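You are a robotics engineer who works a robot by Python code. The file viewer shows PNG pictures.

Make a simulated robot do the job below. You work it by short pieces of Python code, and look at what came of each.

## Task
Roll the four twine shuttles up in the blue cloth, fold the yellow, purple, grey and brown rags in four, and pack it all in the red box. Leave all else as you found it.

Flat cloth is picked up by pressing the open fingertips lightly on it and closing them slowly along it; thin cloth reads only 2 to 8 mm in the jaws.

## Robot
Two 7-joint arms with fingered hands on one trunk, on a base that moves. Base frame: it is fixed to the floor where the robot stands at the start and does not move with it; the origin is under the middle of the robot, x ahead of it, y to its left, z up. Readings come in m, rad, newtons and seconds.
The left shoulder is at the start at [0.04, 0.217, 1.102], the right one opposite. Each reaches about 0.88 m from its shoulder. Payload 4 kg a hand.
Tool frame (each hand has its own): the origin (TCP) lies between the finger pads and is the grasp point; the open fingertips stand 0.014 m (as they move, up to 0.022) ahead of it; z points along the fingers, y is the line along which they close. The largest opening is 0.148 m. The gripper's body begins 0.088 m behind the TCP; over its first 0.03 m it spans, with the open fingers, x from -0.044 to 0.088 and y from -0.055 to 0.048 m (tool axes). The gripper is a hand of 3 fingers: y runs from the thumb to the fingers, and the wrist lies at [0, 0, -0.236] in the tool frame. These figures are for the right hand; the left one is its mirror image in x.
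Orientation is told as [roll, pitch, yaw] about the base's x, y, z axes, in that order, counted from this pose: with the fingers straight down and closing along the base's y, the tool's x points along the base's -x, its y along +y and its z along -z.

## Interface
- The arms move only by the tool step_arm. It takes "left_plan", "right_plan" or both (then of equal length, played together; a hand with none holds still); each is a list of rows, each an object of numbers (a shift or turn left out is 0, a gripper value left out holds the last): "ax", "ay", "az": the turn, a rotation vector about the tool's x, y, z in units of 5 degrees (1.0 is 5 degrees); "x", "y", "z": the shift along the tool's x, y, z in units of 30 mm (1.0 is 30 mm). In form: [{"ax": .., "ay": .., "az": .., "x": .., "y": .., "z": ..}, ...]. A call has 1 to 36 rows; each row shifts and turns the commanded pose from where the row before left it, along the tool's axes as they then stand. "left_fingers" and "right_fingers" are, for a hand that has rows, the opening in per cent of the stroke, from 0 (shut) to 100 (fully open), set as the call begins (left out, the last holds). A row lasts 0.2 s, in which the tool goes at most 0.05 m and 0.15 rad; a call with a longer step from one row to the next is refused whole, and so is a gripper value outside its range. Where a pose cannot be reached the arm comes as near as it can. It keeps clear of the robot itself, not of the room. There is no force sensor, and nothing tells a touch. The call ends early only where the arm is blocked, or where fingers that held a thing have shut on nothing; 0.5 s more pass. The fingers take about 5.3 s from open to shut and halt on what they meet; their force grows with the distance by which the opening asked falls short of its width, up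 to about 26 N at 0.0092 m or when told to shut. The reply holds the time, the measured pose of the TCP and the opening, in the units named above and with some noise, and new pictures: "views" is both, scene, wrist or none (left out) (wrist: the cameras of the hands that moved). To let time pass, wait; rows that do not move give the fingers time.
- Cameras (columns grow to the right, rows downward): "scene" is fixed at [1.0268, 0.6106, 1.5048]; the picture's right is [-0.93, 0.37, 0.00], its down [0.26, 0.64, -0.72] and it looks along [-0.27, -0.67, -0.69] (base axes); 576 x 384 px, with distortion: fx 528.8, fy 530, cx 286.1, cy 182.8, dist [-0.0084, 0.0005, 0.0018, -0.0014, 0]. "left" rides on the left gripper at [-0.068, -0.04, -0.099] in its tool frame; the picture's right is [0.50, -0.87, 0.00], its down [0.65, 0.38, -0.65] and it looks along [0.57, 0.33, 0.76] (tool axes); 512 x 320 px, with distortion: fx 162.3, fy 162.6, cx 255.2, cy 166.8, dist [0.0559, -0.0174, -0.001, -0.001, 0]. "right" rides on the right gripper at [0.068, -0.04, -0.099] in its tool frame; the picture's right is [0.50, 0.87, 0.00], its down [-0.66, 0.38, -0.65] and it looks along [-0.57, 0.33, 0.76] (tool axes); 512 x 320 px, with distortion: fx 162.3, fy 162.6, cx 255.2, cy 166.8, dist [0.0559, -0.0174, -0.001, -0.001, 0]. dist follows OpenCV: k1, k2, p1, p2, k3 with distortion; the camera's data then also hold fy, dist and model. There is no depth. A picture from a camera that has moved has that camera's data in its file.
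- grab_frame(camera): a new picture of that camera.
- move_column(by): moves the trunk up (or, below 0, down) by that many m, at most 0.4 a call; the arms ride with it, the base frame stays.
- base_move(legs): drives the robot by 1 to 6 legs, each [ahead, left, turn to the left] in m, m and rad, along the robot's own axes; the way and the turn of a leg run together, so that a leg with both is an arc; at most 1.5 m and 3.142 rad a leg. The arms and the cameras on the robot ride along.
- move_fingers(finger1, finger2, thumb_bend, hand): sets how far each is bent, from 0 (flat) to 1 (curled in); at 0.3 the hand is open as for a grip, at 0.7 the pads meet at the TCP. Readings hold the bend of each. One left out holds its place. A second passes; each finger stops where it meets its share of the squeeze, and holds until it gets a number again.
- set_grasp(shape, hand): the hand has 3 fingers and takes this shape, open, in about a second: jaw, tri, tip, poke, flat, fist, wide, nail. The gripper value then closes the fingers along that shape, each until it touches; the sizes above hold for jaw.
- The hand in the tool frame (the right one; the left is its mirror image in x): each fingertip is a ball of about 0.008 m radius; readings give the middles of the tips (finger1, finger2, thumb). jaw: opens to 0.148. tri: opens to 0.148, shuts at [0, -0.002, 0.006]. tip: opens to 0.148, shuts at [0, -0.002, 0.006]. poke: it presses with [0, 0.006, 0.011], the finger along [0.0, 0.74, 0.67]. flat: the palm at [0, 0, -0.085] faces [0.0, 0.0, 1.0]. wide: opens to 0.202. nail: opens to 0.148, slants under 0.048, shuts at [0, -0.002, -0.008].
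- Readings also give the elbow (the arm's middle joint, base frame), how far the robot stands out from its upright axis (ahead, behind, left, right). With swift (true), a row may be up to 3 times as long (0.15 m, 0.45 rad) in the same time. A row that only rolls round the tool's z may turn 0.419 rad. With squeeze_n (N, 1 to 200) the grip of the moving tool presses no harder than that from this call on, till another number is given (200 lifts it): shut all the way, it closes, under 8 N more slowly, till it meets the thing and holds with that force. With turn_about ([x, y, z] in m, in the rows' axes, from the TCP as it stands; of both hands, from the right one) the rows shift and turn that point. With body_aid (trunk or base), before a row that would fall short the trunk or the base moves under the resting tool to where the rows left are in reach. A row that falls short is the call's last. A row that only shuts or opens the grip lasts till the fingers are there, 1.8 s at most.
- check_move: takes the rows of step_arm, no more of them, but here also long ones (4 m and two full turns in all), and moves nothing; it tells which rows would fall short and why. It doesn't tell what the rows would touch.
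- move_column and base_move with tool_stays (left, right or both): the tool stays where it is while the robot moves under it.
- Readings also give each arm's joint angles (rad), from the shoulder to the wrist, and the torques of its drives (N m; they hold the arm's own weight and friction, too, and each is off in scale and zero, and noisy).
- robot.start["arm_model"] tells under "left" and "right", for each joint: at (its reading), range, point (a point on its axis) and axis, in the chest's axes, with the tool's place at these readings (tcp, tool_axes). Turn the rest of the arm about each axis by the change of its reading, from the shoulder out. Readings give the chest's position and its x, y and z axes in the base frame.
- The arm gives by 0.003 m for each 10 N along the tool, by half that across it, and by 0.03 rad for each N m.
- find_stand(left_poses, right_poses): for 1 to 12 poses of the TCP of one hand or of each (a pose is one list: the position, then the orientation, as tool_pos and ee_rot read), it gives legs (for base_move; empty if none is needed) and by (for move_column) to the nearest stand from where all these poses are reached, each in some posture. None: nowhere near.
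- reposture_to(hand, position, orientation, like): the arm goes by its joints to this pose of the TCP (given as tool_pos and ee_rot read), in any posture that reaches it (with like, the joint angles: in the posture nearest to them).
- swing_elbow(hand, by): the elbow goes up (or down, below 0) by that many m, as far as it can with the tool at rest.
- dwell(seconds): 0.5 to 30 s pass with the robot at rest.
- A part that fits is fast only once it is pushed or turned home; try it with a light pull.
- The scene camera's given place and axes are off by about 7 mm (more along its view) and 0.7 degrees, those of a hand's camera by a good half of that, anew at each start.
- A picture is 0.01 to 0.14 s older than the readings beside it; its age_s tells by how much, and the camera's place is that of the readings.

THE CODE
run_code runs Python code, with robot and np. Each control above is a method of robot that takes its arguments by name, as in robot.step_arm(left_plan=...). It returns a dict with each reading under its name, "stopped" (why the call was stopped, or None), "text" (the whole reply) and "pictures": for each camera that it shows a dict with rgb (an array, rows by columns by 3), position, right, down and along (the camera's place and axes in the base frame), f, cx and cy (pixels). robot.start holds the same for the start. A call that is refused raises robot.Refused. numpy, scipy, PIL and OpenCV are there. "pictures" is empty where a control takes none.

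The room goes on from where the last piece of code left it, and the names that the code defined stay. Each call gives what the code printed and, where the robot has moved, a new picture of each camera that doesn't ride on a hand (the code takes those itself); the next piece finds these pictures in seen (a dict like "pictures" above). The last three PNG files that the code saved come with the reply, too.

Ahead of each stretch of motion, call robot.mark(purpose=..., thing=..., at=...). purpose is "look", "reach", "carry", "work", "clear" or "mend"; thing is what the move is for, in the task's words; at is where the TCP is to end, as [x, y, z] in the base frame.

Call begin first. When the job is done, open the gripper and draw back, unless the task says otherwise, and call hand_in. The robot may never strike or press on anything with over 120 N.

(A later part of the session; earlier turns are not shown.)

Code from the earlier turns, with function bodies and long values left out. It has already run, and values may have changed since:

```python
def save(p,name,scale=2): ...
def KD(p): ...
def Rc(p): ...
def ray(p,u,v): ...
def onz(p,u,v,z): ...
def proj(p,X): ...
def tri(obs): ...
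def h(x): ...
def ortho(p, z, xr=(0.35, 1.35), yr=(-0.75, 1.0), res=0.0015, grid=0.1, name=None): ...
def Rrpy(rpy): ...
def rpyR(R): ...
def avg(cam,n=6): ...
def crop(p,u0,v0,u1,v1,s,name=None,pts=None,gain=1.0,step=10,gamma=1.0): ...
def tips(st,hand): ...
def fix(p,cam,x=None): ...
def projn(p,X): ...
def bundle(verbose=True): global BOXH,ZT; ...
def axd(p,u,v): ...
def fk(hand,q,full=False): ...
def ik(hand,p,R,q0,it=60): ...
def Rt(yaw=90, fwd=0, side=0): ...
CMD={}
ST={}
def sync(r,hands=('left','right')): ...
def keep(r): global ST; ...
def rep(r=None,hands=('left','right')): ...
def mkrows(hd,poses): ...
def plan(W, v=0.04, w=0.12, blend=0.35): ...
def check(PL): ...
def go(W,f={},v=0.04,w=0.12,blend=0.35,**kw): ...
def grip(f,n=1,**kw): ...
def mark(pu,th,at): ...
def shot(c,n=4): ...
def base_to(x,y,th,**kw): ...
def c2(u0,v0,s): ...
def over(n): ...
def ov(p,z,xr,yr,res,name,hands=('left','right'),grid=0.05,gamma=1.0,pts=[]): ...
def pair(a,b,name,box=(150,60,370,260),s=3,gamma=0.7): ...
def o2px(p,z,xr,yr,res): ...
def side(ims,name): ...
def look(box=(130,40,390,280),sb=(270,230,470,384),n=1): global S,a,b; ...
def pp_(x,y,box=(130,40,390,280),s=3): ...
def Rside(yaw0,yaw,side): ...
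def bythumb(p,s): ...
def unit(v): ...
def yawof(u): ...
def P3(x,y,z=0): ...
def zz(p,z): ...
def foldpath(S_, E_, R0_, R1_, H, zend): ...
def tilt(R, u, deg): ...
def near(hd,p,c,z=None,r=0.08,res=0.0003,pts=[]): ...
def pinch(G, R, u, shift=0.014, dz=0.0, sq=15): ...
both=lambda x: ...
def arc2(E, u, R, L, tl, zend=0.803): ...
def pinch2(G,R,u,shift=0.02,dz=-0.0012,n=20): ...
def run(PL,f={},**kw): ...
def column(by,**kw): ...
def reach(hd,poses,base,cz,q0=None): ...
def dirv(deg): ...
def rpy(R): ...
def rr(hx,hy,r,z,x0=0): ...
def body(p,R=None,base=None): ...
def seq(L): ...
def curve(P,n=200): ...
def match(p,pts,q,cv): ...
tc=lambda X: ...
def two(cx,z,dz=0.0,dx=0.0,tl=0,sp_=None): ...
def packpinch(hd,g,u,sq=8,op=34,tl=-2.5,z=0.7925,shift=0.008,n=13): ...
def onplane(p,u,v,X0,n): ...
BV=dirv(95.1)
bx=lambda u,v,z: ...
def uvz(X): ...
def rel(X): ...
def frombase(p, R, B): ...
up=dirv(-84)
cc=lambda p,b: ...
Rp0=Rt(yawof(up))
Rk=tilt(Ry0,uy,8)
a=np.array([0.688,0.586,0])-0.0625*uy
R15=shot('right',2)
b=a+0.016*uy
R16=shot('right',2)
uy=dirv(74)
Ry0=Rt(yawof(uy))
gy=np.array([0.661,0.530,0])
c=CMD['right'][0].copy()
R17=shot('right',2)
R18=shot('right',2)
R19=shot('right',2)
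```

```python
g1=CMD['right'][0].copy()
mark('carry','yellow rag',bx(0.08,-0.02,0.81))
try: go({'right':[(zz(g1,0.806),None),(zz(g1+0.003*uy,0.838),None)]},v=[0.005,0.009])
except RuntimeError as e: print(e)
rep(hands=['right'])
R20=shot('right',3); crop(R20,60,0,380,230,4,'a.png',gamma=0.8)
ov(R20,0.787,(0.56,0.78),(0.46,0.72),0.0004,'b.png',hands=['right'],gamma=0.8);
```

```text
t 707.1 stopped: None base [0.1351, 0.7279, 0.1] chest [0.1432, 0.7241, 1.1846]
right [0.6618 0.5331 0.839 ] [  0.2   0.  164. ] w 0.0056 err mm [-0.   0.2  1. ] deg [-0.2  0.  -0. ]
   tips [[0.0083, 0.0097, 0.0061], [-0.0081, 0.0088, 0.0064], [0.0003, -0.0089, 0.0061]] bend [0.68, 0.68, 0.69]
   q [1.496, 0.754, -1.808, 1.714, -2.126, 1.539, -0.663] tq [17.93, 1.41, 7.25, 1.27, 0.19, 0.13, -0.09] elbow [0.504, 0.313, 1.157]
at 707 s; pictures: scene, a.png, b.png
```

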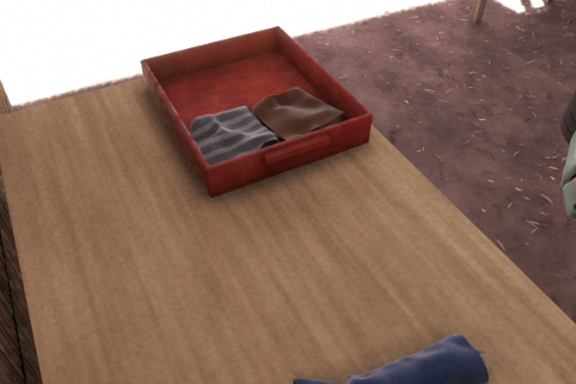

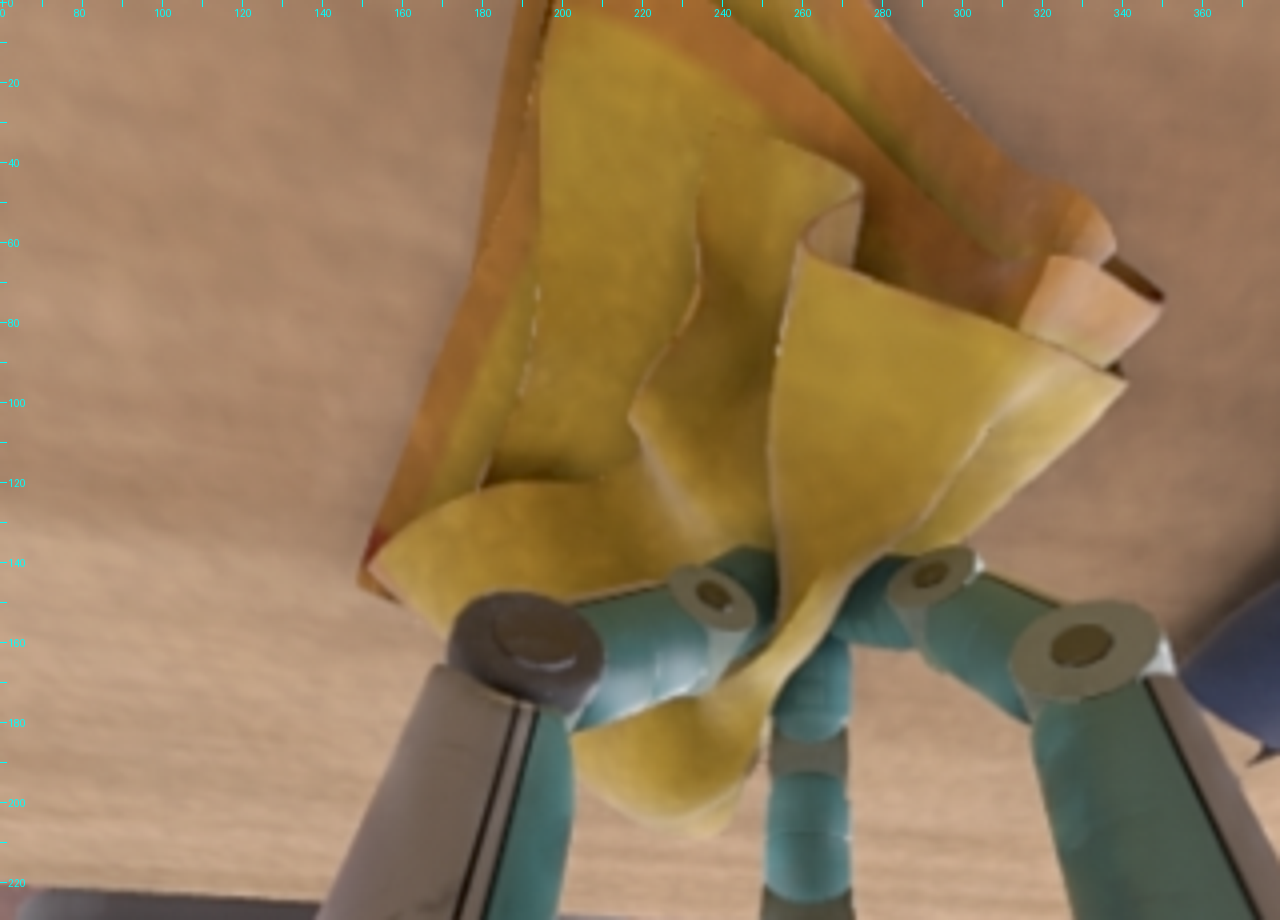

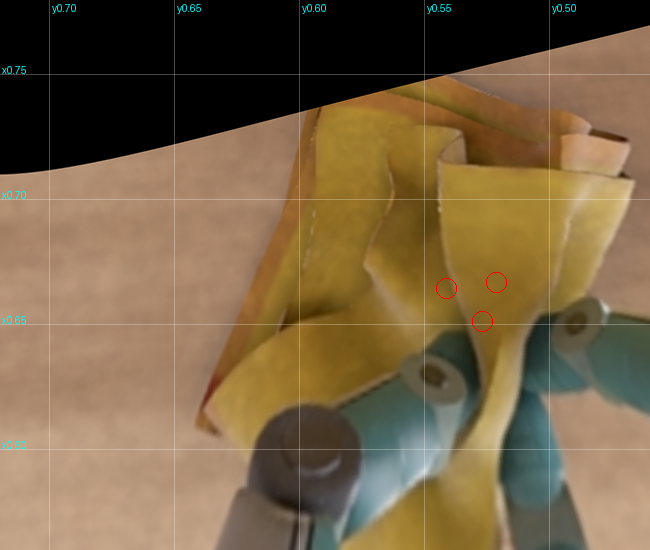

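```python
try: go({'right':[(zz(g1+0.008*uy,0.875),None)]},v=0.01)
except RuntimeError as e: print(e)
rep(hands=['right'])
R21=shot('right',3); crop(R21,60,0,380,230,4,'a.png',gamma=0.8)
Ll=shot('left',3); crop(Ll,350,0,512,160,5,'b.png',gamma=0.8);
```

```text
t 708.5 stopped: None base [0.1351, 0.7279, 0.1] chest [0.1432, 0.7241, 1.1846]
right [0.663  0.5385 0.8767] [  0.2   0.  164. ] w 0.0056 err mm [-0.2  0.8  1.7] deg [-0.2  0.  -0. ]
   tips [[0.0083, 0.0097, 0.0061], [-0.0081, 0.0088, 0.0064], [0.0003, -0.0089, 0.0061]] bend [0.68, 0.68, 0.69]
   q [1.571, 0.754, -1.798, 1.74, -2.094, 1.609, -0.679] tq [17.71, 0.1, 7.32, 0.92, 0.18, 0.11, -0.01] elbow [0.506, 0.313, 1.179]
at 709 s; pictures: scene, a.png, b.png
```

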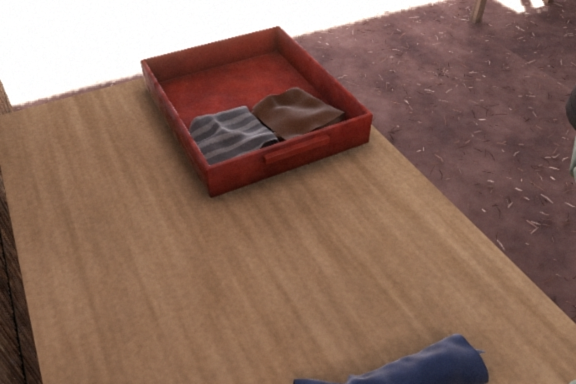

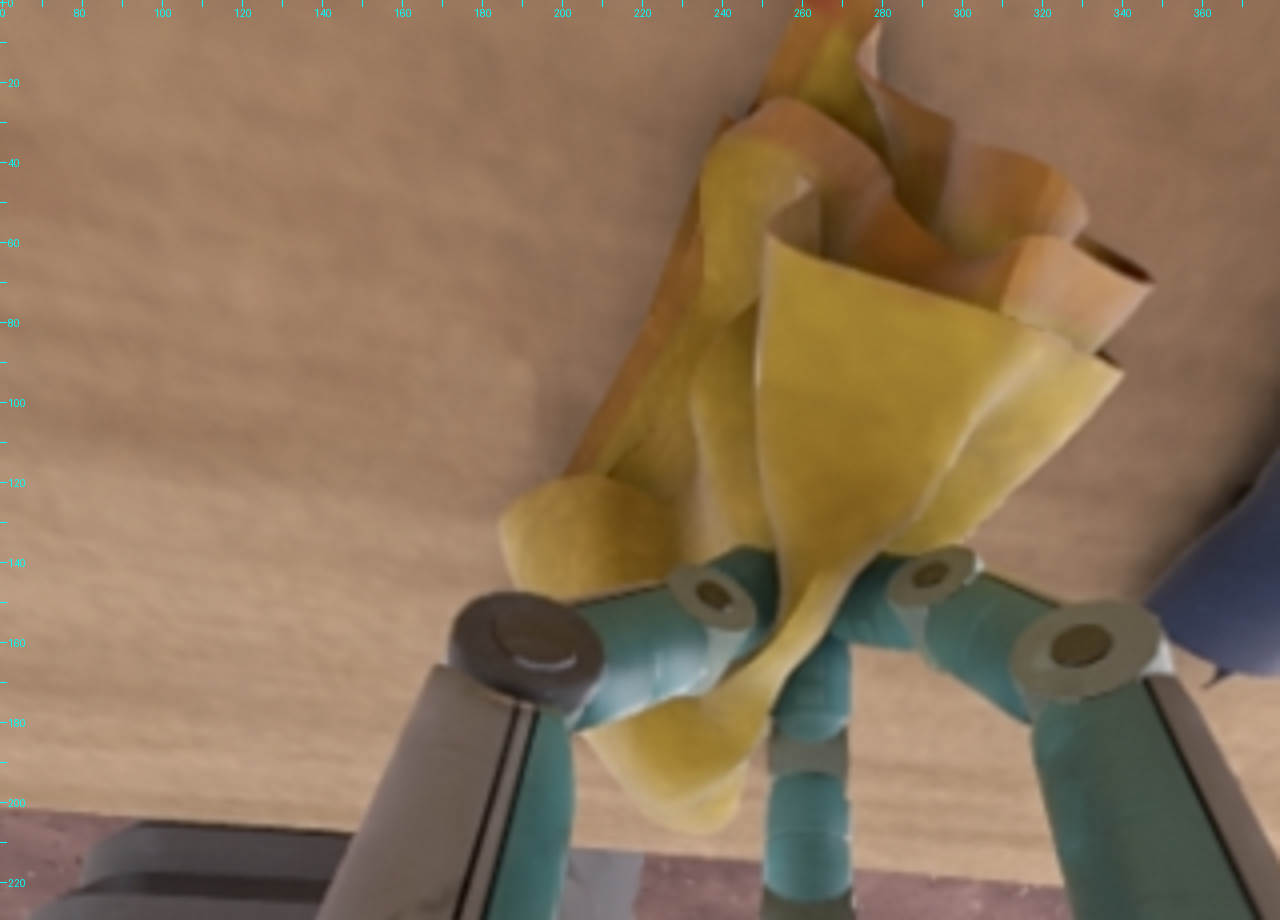

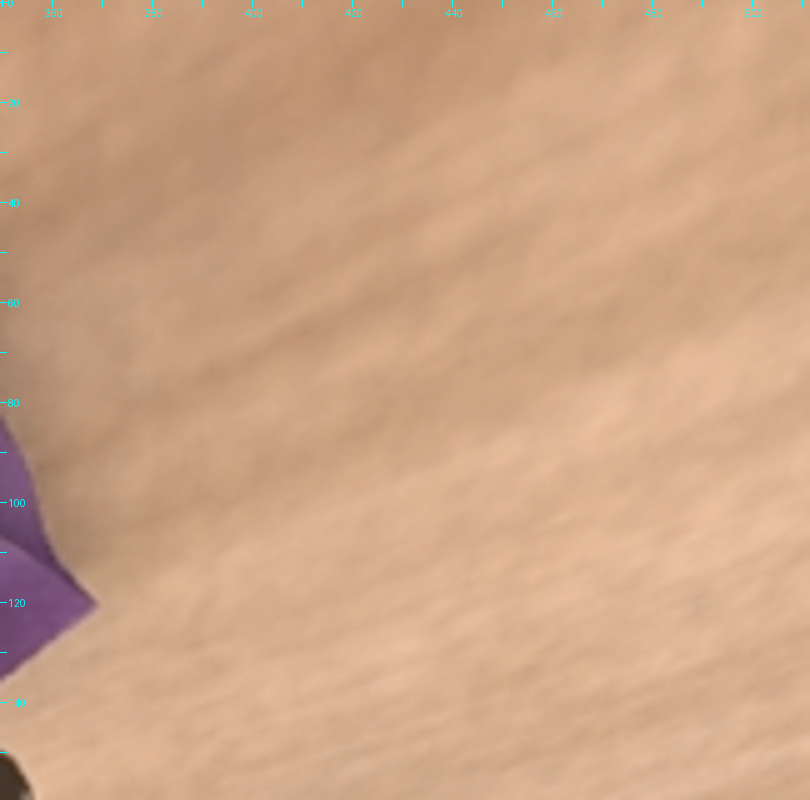

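```python
B3=(0.238,-0.33,0.089); R5_=Rt(5.1)
print(reach('left',[(bx(-0.075,0.15,1.04),R5_),(bx(-0.075,-0.11,1.04),R5_),(bx(-0.075,-0.135,0.94),R5_),(bx(-0.075,-0.02,0.81),R5_)],B3,1.185))
pr=frombase(bx(0.085,-0.11,1.005),R5_,B3); print(pr[0],yawof(pr[1]@[0,-1,0]))
cR=CMD['right'][0].copy(); cL=CMD['left'][0].copy()
W={'right':[(zz(cR,0.94),Rt(160)),(zz(0.5*(cR+pr[0]),0.99),Rt(85)),pr],
   'left':[(zz(cL+0.015*up,0.93),Rp0),(zz(cL+0.02*up,1.01),Rp0),(zz(cL+0.03*up+[-0.02,0,0],1.045),Rt(5.7))]}
PL=plan(W,v=[0.018,0.02,0.02],w=0.13); check(PL)
```

```text
['0:j4 0.47', '0:j2 0.27', '0:j2 0.19', '0:j2 0.48']
[0.7205 0.6473 1.005 ] 5.730253574643896
25 rows: every row is in reach
left fingertips at the last pose, as now bent (base frame): [[0.65, 0.884, 1.039], [0.64, 0.885, 1.039], [0.647, 0.868, 1.041]]
right fingertips at the last pose, as now bent (base frame): [[0.712, 0.657, 1.0], [0.728, 0.658, 1.0], [0.721, 0.639, 1.0]]
at 709 s; pictures: scene
```

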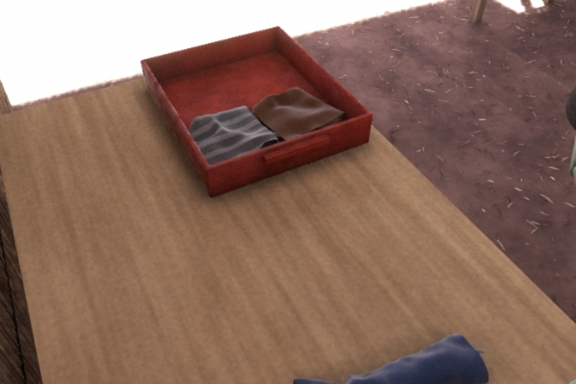

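```python
W['left'][-1]=(zz(cL+0.01*up+[-0.02,0,0],1.045),Rt(5.7))
mark('carry','yellow and purple rags',bx(0.085,-0.11,1.005))
go(W,v=[0.018,0.02,0.02],w=0.13); rep()
Rr=shot('right',2); Ll=shot('left',2); save(Rr,'r.png',2); save(Ll,'l.png',2)
```

```text
t 714.4 stopped: None base [0.1351, 0.7279, 0.1] chest [0.1433, 0.7249, 1.1846]
left [0.6433 0.9041 1.0449] [-0.2  0.2  5.6] w 0.0084 err mm [-0.4  1.4 -0.1] deg [-0.2  0.2 -0.1]
   tips [[-0.0042, -0.0016, 0.0057], [0.0055, 0.0019, 0.0062], [-0.0002, -0.0175, 0.0045]] bend [0.71, 0.7, 0.63]
   q [1.904, 0.489, -1.773, 1.609, -1.857, 1.834, -1.066] tq [14.26, 0.08, 7.84, -1.49, 0.01, -0.05, -0.01] elbow [0.46, 1.12, 1.29]
right [0.7207 0.6488 1.0065] [-0.4  0.   5.6] w 0.0056 err mm [0.2 1.5 1.5] deg [-0.4 -0.  -0.1]
   tips [[0.0107, 0.0099, 0.0065], [-0.0081, 0.0088, 0.0064], [0.0001, -0.0083, 0.0047]] bend [0.67, 0.68, 0.69]
   q [1.618, 0.422, -1.45, 1.381, -2.299, 2.129, 1.798] tq [20.81, -0.06, 7.09, 0.95, 0.05, 0.13, 0.02] elbow [0.5531, 0.424, 1.205]
at 715 s; pictures: scene, r.png, l.png
```

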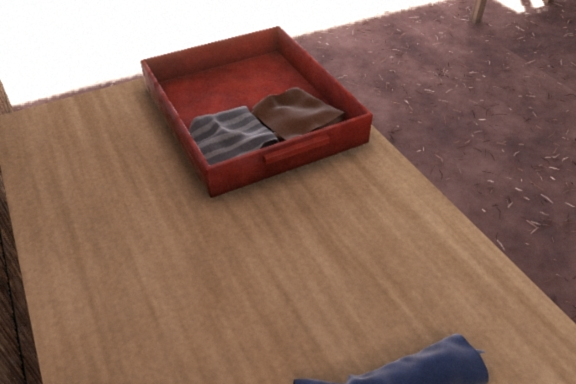

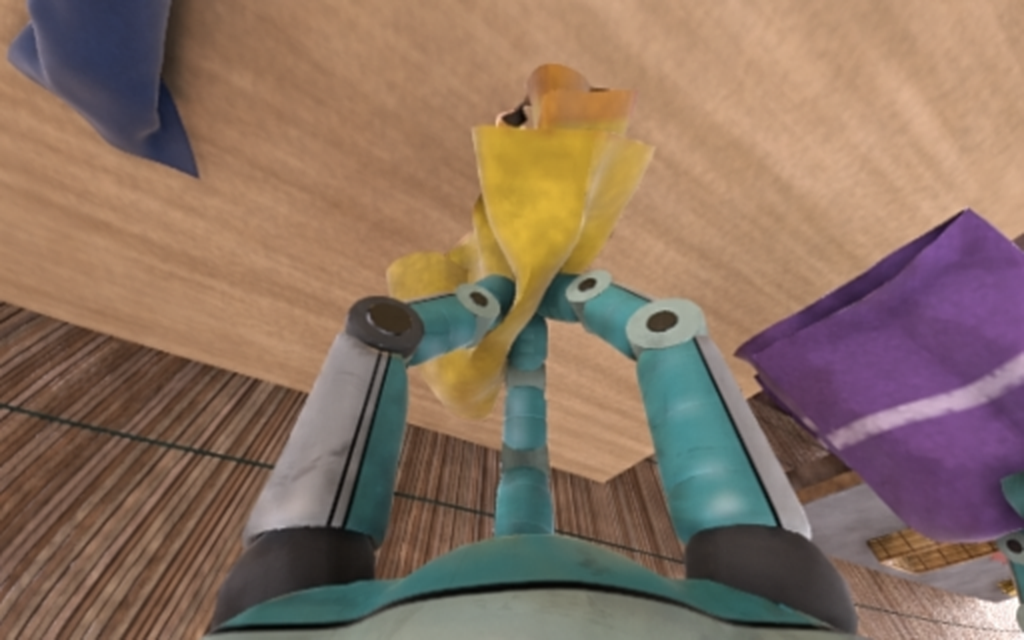

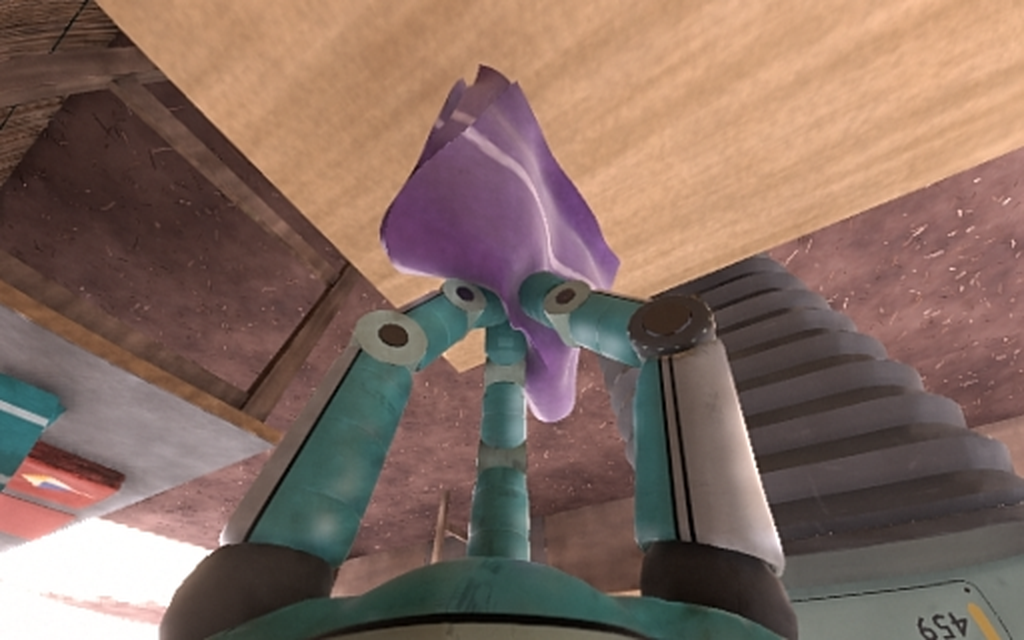

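```python
S=shot('scene',1); print('stand legs on the floor',onz(S,478,22,0),onz(S,545,5,0))
base_to(*B3); rep()
S=shot('scene',4); save(S,'s.png',2)
Rr=shot('right',2); Ll=shot('left',2); save(Rr,'r.png',2); save(Ll,'l.png',2)
```

```text
stand legs on the floor [-1.1418 -1.642   0.    ] [-1.6721 -1.6674  0.    ]
t 720.5 stopped: None base [0.247, -0.3457, 0.097] chest [0.2535, -0.3428, 1.1846]
left [ 0.7531 -0.1616  1.0448] [-0.2  0.2  5.8] w 0.0084 err mm [0. 0. 0.] deg [0. 0. 0.]
   tips [[-0.0042, -0.0016, 0.0057], [0.0055, 0.0019, 0.0062], [-0.0002, -0.0175, 0.0045]] bend [0.71, 0.7, 0.63]
   q [1.904, 0.489, -1.775, 1.607, -1.857, 1.834, -1.068] tq [13.87, -0.1, 7.65, -1.65, 0.01, -0.06, 0.09] elbow [0.568, 0.052, 1.29]
right [ 0.8312 -0.4172  1.0067] [-0.5 -0.1  6. ] w 0.0056 err mm [0. 0. 0.] deg [0. 0. 0.]
   tips [[0.0107, 0.0099, 0.0065], [-0.0081, 0.0088, 0.0064], [0.0001, -0.0083, 0.0047]] bend [0.67, 0.68, 0.69]
   q [1.618, 0.422, -1.45, 1.381, -2.299, 2.129, 1.796] tq [20.48, 1.03, 6.8, 1.07, 0.06, 0.11, -0.02] elbow [0.665, -0.643, 1.205]
at 723 s; pictures: scene, s.png, r.png, l.png
```

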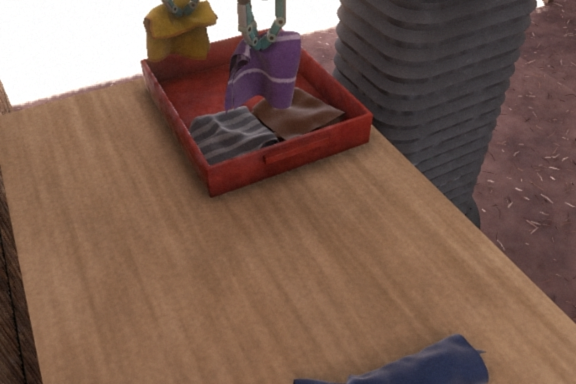

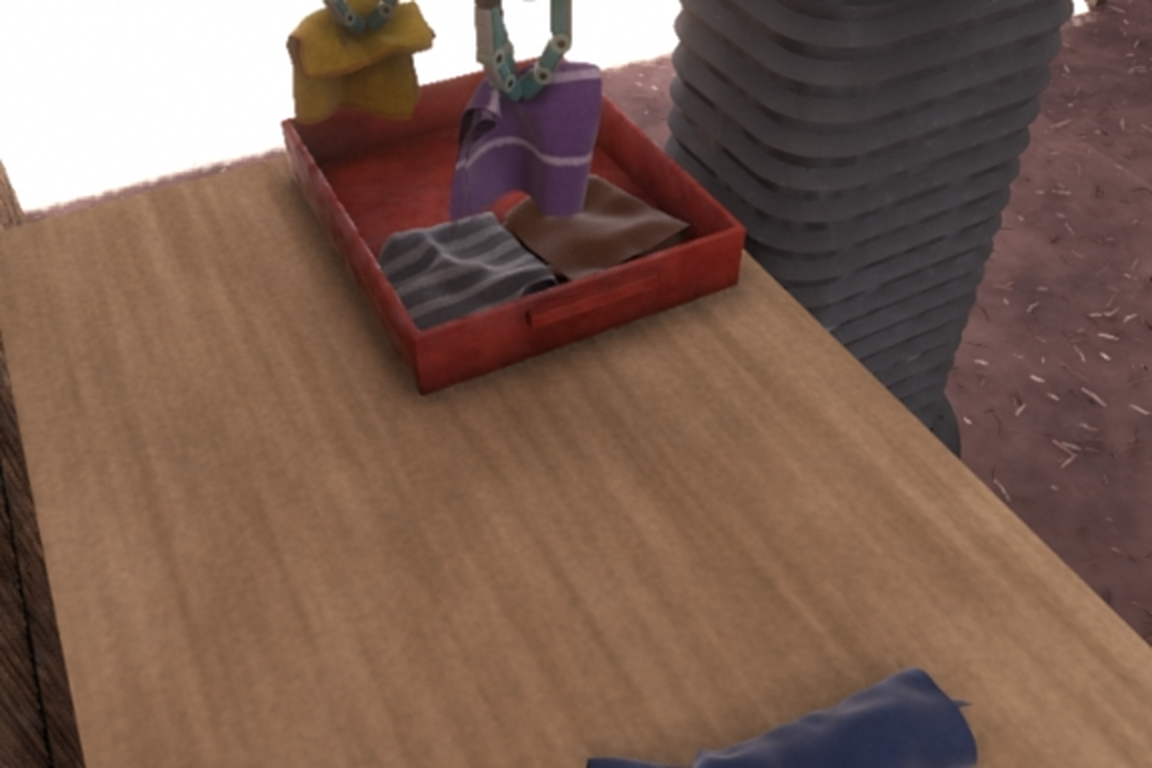

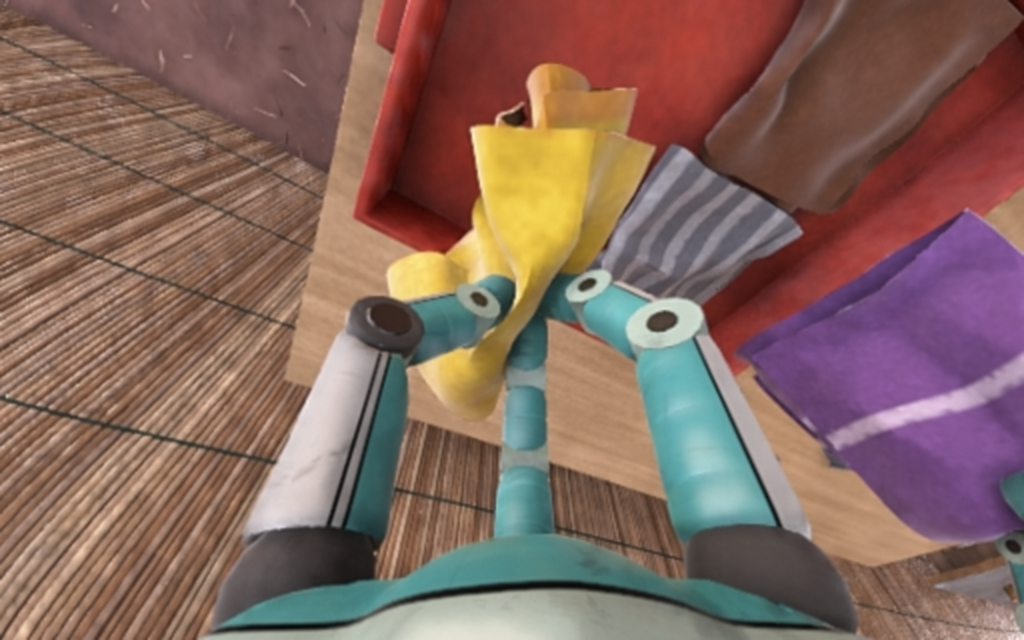

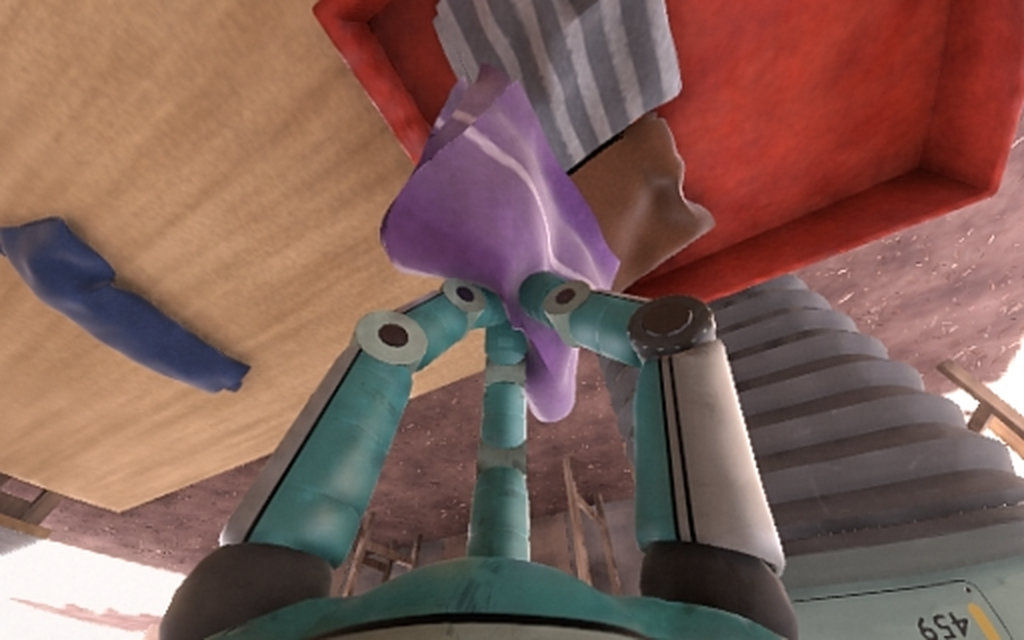

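```python
S=shot('scene',8); crop(S,130,0,320,120,6,'a.png',gamma=0.7)
T=np.array(ST['right_tool_pos']); print('TCP uvz',uvz(T))
for nm,uv,off in [('hem far',(148,60),-0.02),('hem near',(207,59),-0.02),('hem mid',(180,56),-0.02),('crease far',(152,38),0.02),('crease near',(217,20),0.02),('far top',(144,20),0.0)]:
    X=onplane(S,*uv,T+off*BV,BV); print(nm,rel(X))
T=np.array(ST['left_tool_pos']); print('TCP uvz',uvz(T))
for nm,uv,off in [('hem far',(227,110),-0.02),('hem near',(291,106),0.0),('top near',(300,34),0.0),('top far',(234,55),0.0)]:
    X=onplane(S,*uv,T+off*BV,BV); print(nm,rel(X))
crop(Rr,350,90,512,290,4,'b.png',gamma=0.8);
```

```text
TCP uvz [ 0.094 -0.111  1.007]
hem far [ 0.082 -0.02  -0.112]
hem near [-0.05  -0.02  -0.146]
hem mid [ 0.011 -0.02  -0.122]
crease far [ 0.073  0.02  -0.042]
crease near [-0.069  0.02  -0.037]
far top [ 0.077  0.    -0.011]
TCP uvz [0.039 0.151 1.045]
hem far [ 0.062 -0.02  -0.137]
hem near [-0.062  0.    -0.157]
top near [-0.079  0.    -0.007]
top far [ 0.048  0.    -0.014]
at 723 s; pictures: a.png, b.png
```

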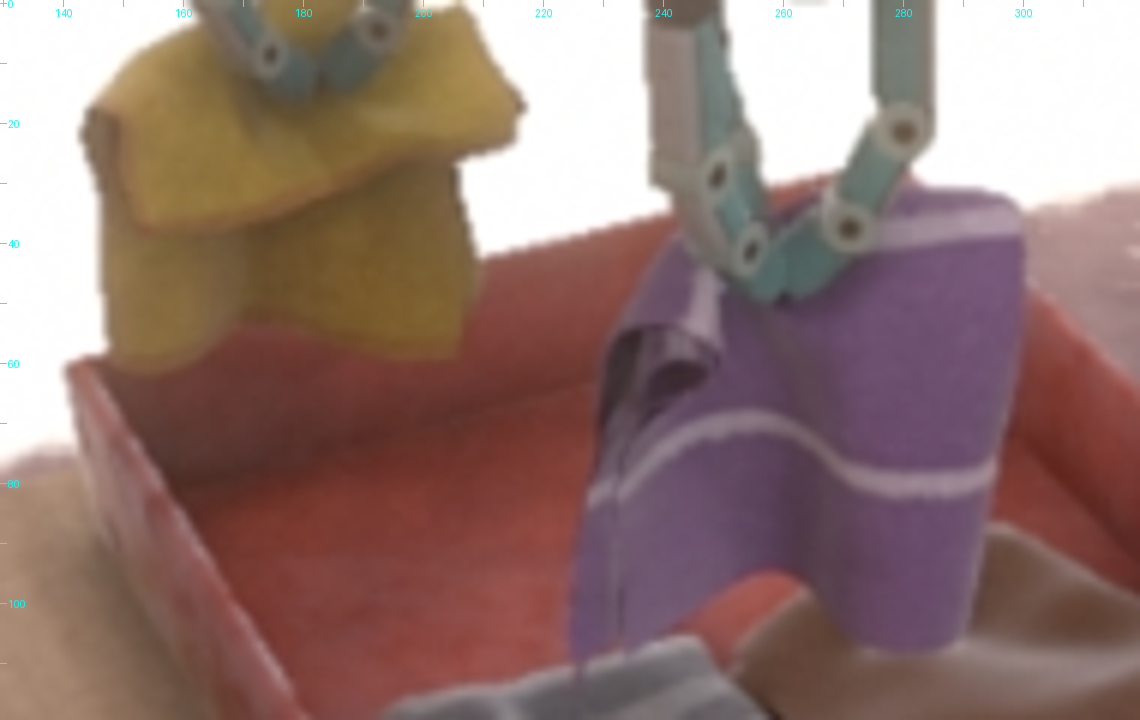

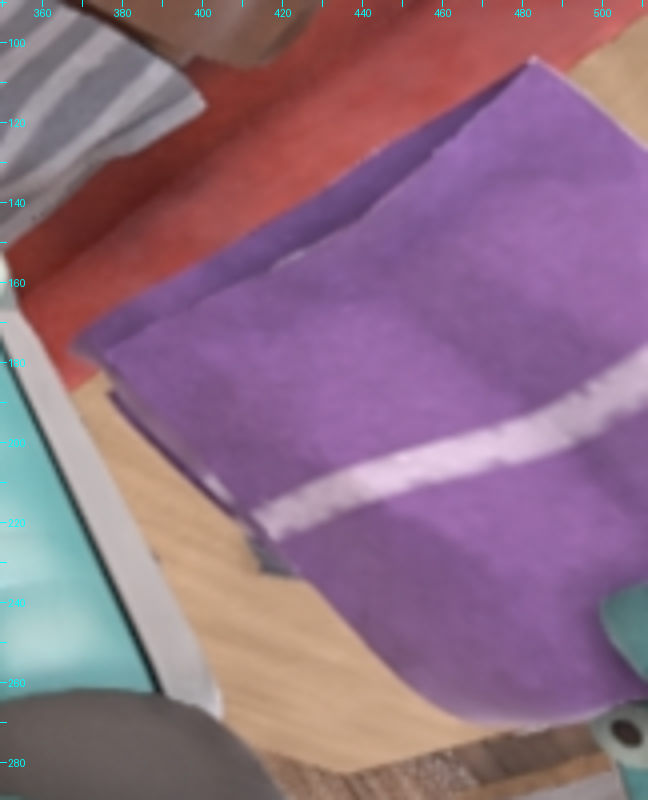

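```python
uu=0.078
mark('carry','yellow rag',bx(uu,-0.048,0.803))
go({'right':[(bx(uu,-0.135,0.955),R5_),(bx(uu,-0.145,0.922),R5_),(bx(uu,-0.10,0.878),R5_),(bx(uu,-0.035,0.838),R5_)]},v=[0.02,0.014,0.014,0.014]); rep(hands=['right'])
S=shot('scene',4); crop(S,130,0,320,150,6,'a.png',gamma=0.7)
Rr=shot('right',2); crop(Rr,60,0,420,230,3,'b.png',gamma=0.8)
Ll=shot('left',2); save(Ll,'l.png',2)
```

```text
t 726.7 stopped: None base [0.247, -0.3456, 0.097] chest [0.2534, -0.3432, 1.1846]
right [ 0.8083 -0.343   0.8381] [0.2 0.2 5.2] w 0.0056 err mm [-0.5 -0.1  0.1] deg [0.2 0.2 0.1]
   tips [[0.0107, 0.0099, 0.0065], [-0.0081, 0.0088, 0.0064], [0.0001, -0.0083, 0.0047]] bend [0.67, 0.68, 0.69]
   q [1.297, 0.26, -1.452, 1.314, -2.435, 1.874, 2.026] tq [20.05, 0.64, 6.58, 2.45, 0.17, 0.06, -0.01] elbow [0.662, -0.585, 1.092]
at 727 s; pictures: scene, a.png, b.png, l.png
```

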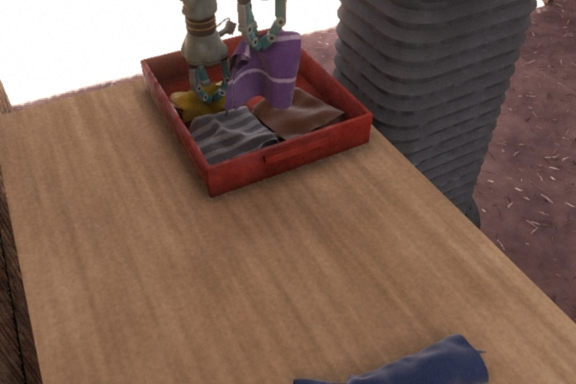

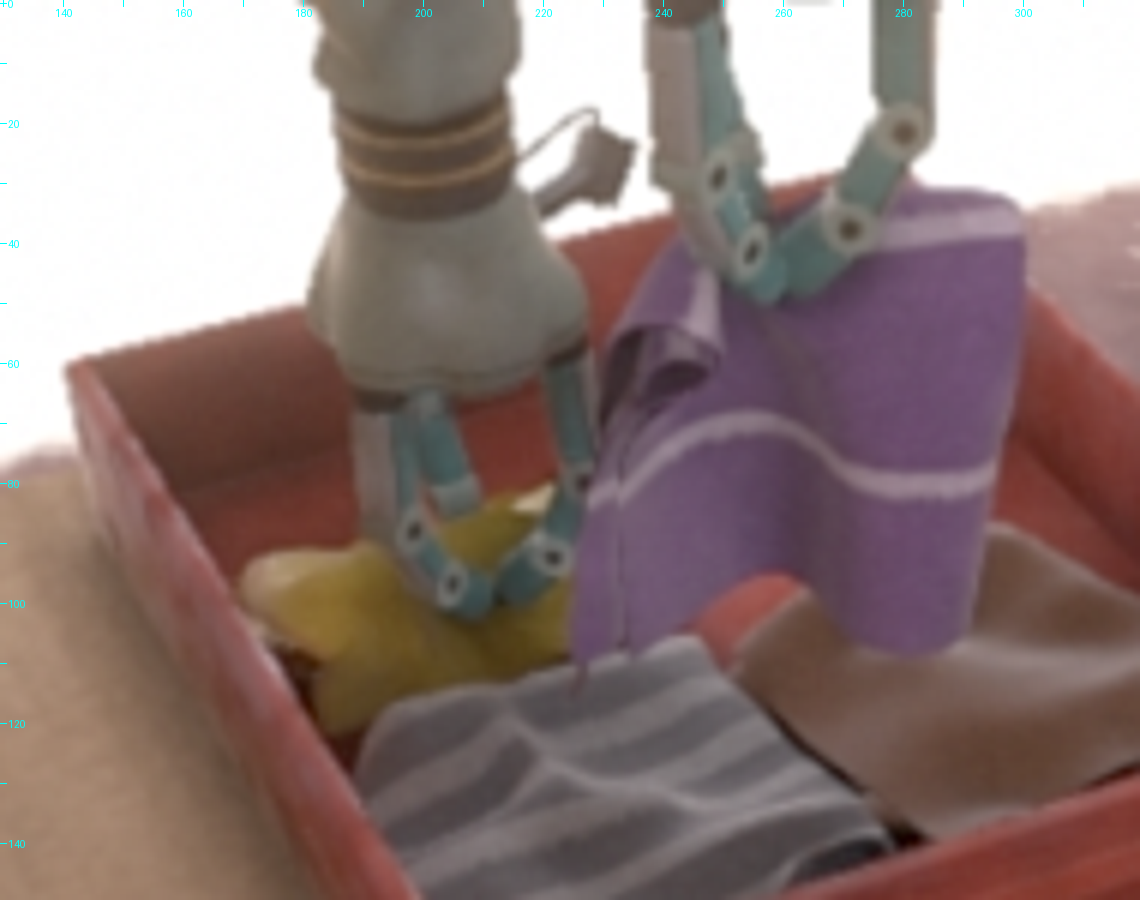

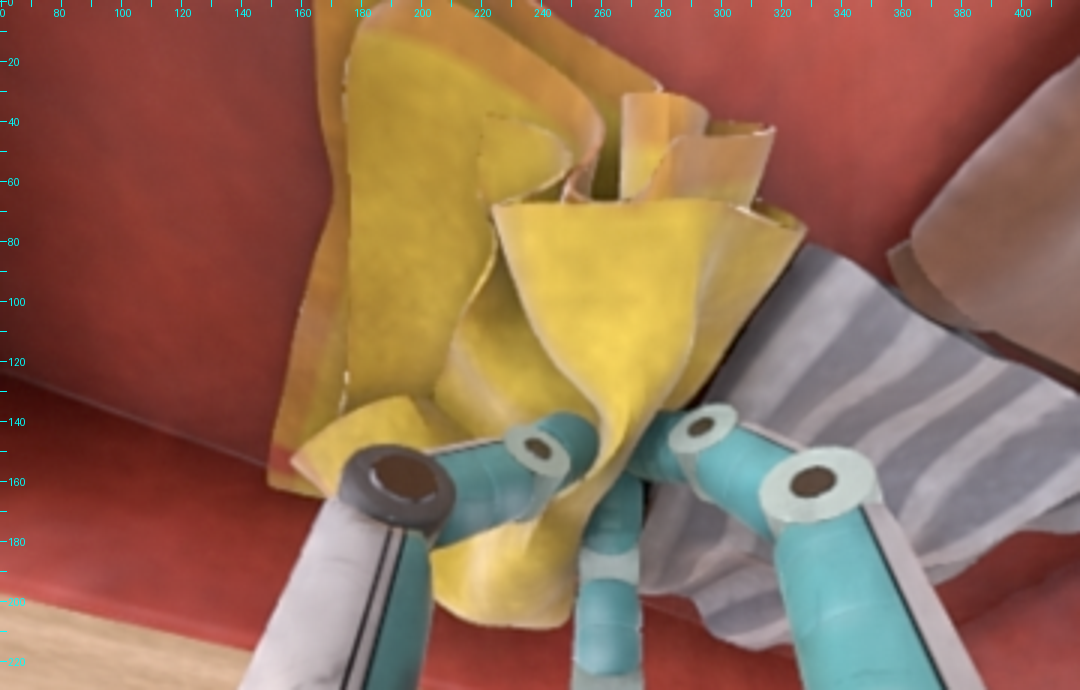

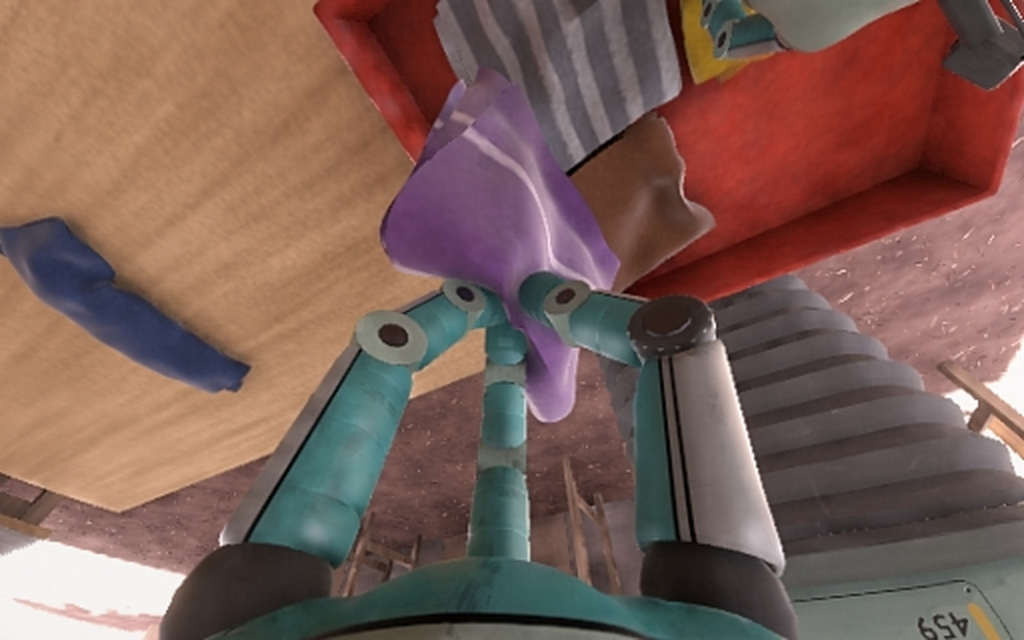

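```python
uu=0.072
go({'right':[(bx(uu,-0.046,0.812),R5_),(bx(uu,-0.047,0.801),R5_)]},v=[0.008,0.004]); rep(hands=['right'])
Y0=shot('right',2); crop(Y0,60,0,420,230,3,'a.png',gamma=0.8)
box_pts=[bx(0.17,-0.199,0.79),bx(0.17,0,0.79),bx(0,-0.199,0.79),bx(0,0,0.79)]
ov(Y0,0.792,(0.68,0.95),(-0.54,-0.26),0.0004,'b.png',hands=['right'],gamma=0.8,pts=box_pts);
```

```text
t 729.1 stopped: None base [0.247, -0.3456, 0.097] chest [0.2516, -0.3433, 1.1847]
right [ 0.8037 -0.3557  0.8076] [ 0.4 -0.1  5.2] w 0.0056 err mm [-0.2 -0.3  6.6] deg [ 0.4 -0.1  0.1]
   tips [[0.009, 0.0102, 0.0077], [-0.0081, 0.0088, 0.0064], [0.0001, -0.0083, 0.0047]] bend [0.67, 0.68, 0.69]
   q [1.237, 0.288, -1.452, 1.323, -2.456, 1.817, 2.037] tq [13.14, 0.97, 3.57, 0.83, -0.03, -0.12, 0.0] elbow [0.655, -0.5959, 1.072]
at 729 s; pictures: scene, a.png, b.png
```

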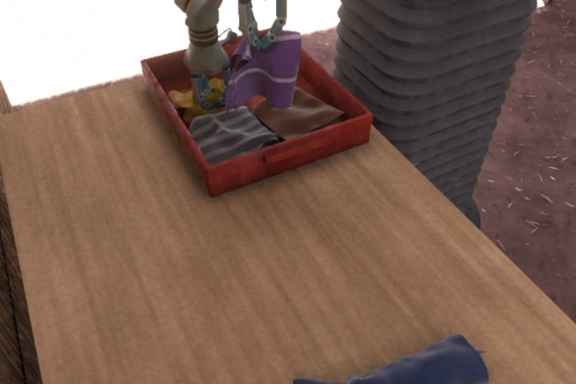

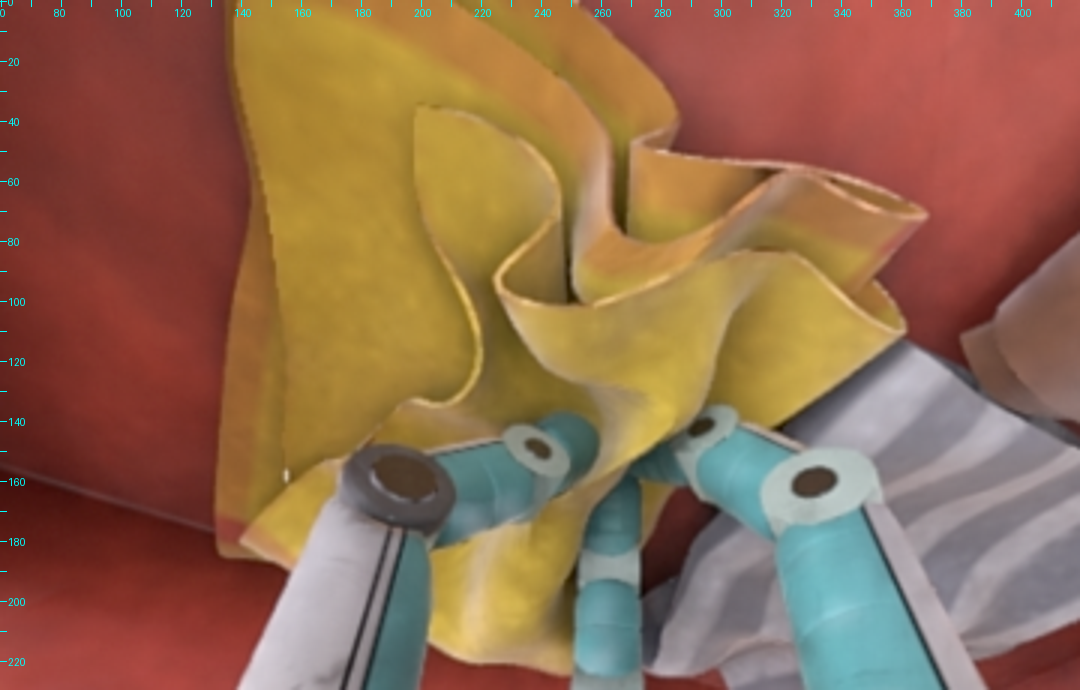

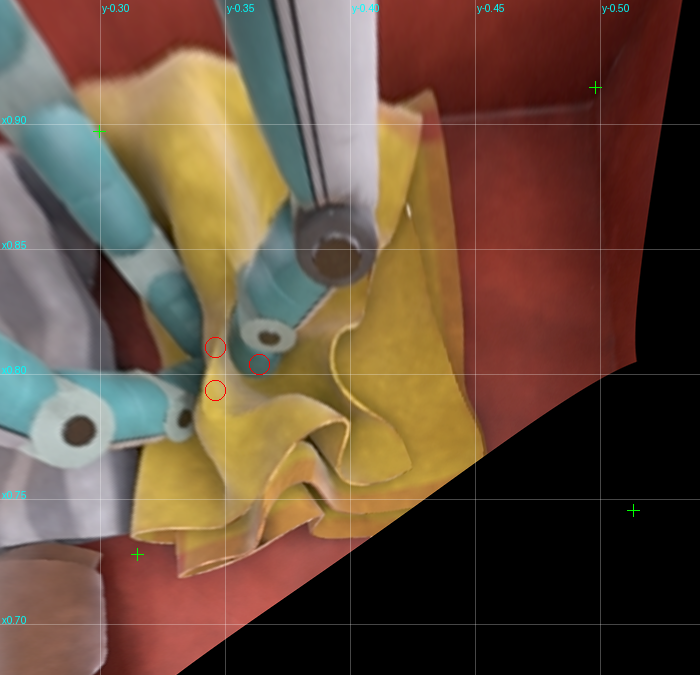

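```python
mark('work','yellow rag',bx(uu,-0.047,0.807))
go({'right':[(bx(uu,-0.047,0.8025),R5_)]},v=0.003)
keep(robot.move_fingers(thumb_bend=0.52,hand='right')); rep(hands=['right'])
Y1=shot('right',2); Y1=shot('right',2); crop(Y1,60,0,420,230,3,'a.png',gamma=0.8)
ov(Y1,0.794,(0.68,0.95),(-0.54,-0.26),0.0004,'b.png',hands=['right'],gamma=0.8,pts=box_pts);
```

```text
t 730.9 stopped: None base [0.247, -0.3456, 0.097] chest [0.2525, -0.3429, 1.1846]
right [ 0.8037 -0.355   0.8059] [0.4 0.  5.2] w 0.0248 err mm [-0.2  0.4  3.4] deg [0.4 0.  0.1]
   tips [[0.0091, 0.0058, 0.006], [-0.0082, 0.0042, 0.0049], [-0.0006, -0.0325, 0.0059]] bend [0.69, 0.7, 0.56]
   q [1.236, 0.286, -1.454, 1.321, -2.456, 1.815, 2.039] tq [16.79, 1.13, 4.27, 1.37, -0.18, 0.35, -0.01] elbow [0.655, -0.595, 1.071]
at 731 s; pictures: scene, a.png, b.png
```

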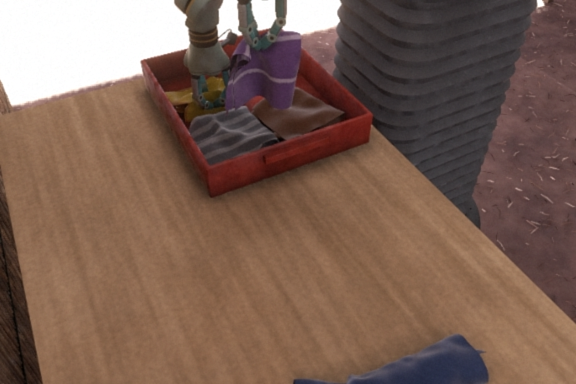

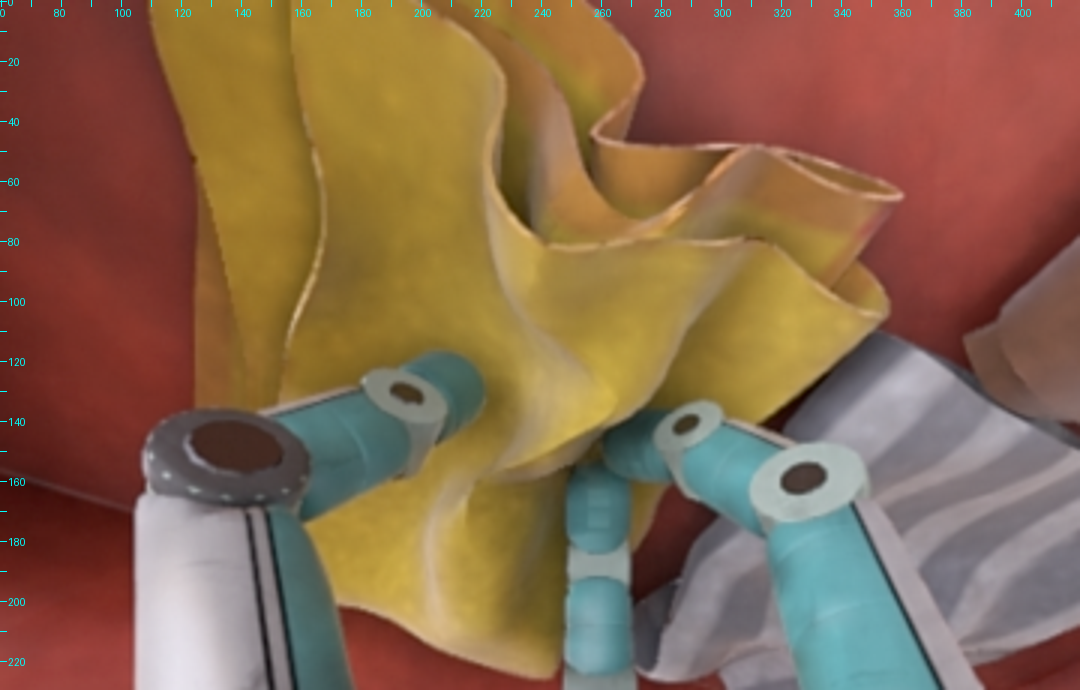

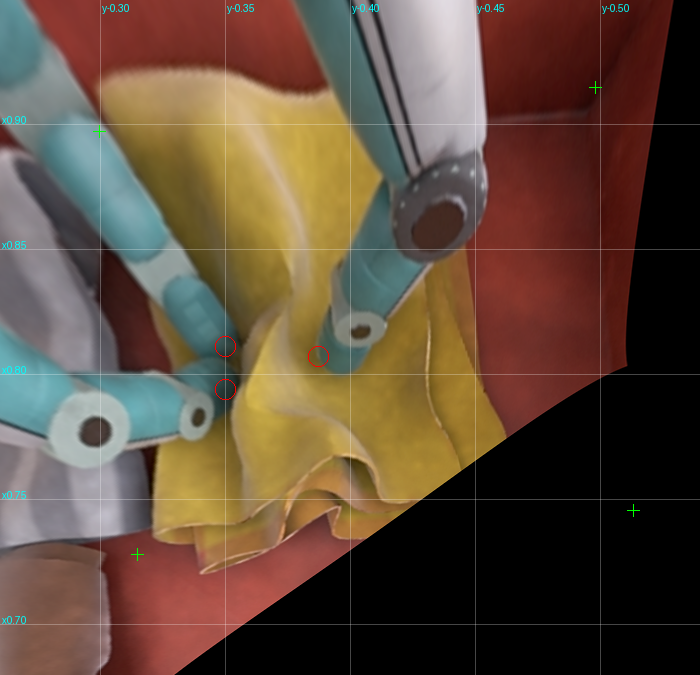

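```python
go({'right':[(bx(uu,-0.047,0.8000),R5_)]},v=0.003)
keep(robot.move_fingers(thumb_bend=0.38,hand='right')); rep(hands=['right'])
Y2=shot('right',2); Y2=shot('right',2); crop(Y2,40,0,420,230,3,'a.png',gamma=0.8)
ov(Y2,0.794,(0.68,0.95),(-0.54,-0.26),0.0004,'b.png',hands=['right'],gamma=0.8,pts=box_pts);
```

```text
t 732.8 stopped: None base [0.247, -0.3456, 0.097] chest [0.2521, -0.3429, 1.1846]
right [ 0.8038 -0.3544  0.8053] [0.4 0.  5.2] w 0.0525 err mm [-0.1  1.   5.3] deg [0.4 0.  0.1]
   tips [[0.0081, 0.0047, 0.005], [-0.008, 0.0053, 0.0045], [-0.0005, -0.0617, 0.0048]] bend [0.69, 0.7, 0.44]
   q [1.234, 0.284, -1.454, 1.319, -2.456, 1.813, 2.037] tq [14.58, 1.9, 3.83, 1.13, -0.16, 0.25, 0.01] elbow [0.655, -0.595, 1.07]
at 733 s; pictures: scene, a.png, b.png
```

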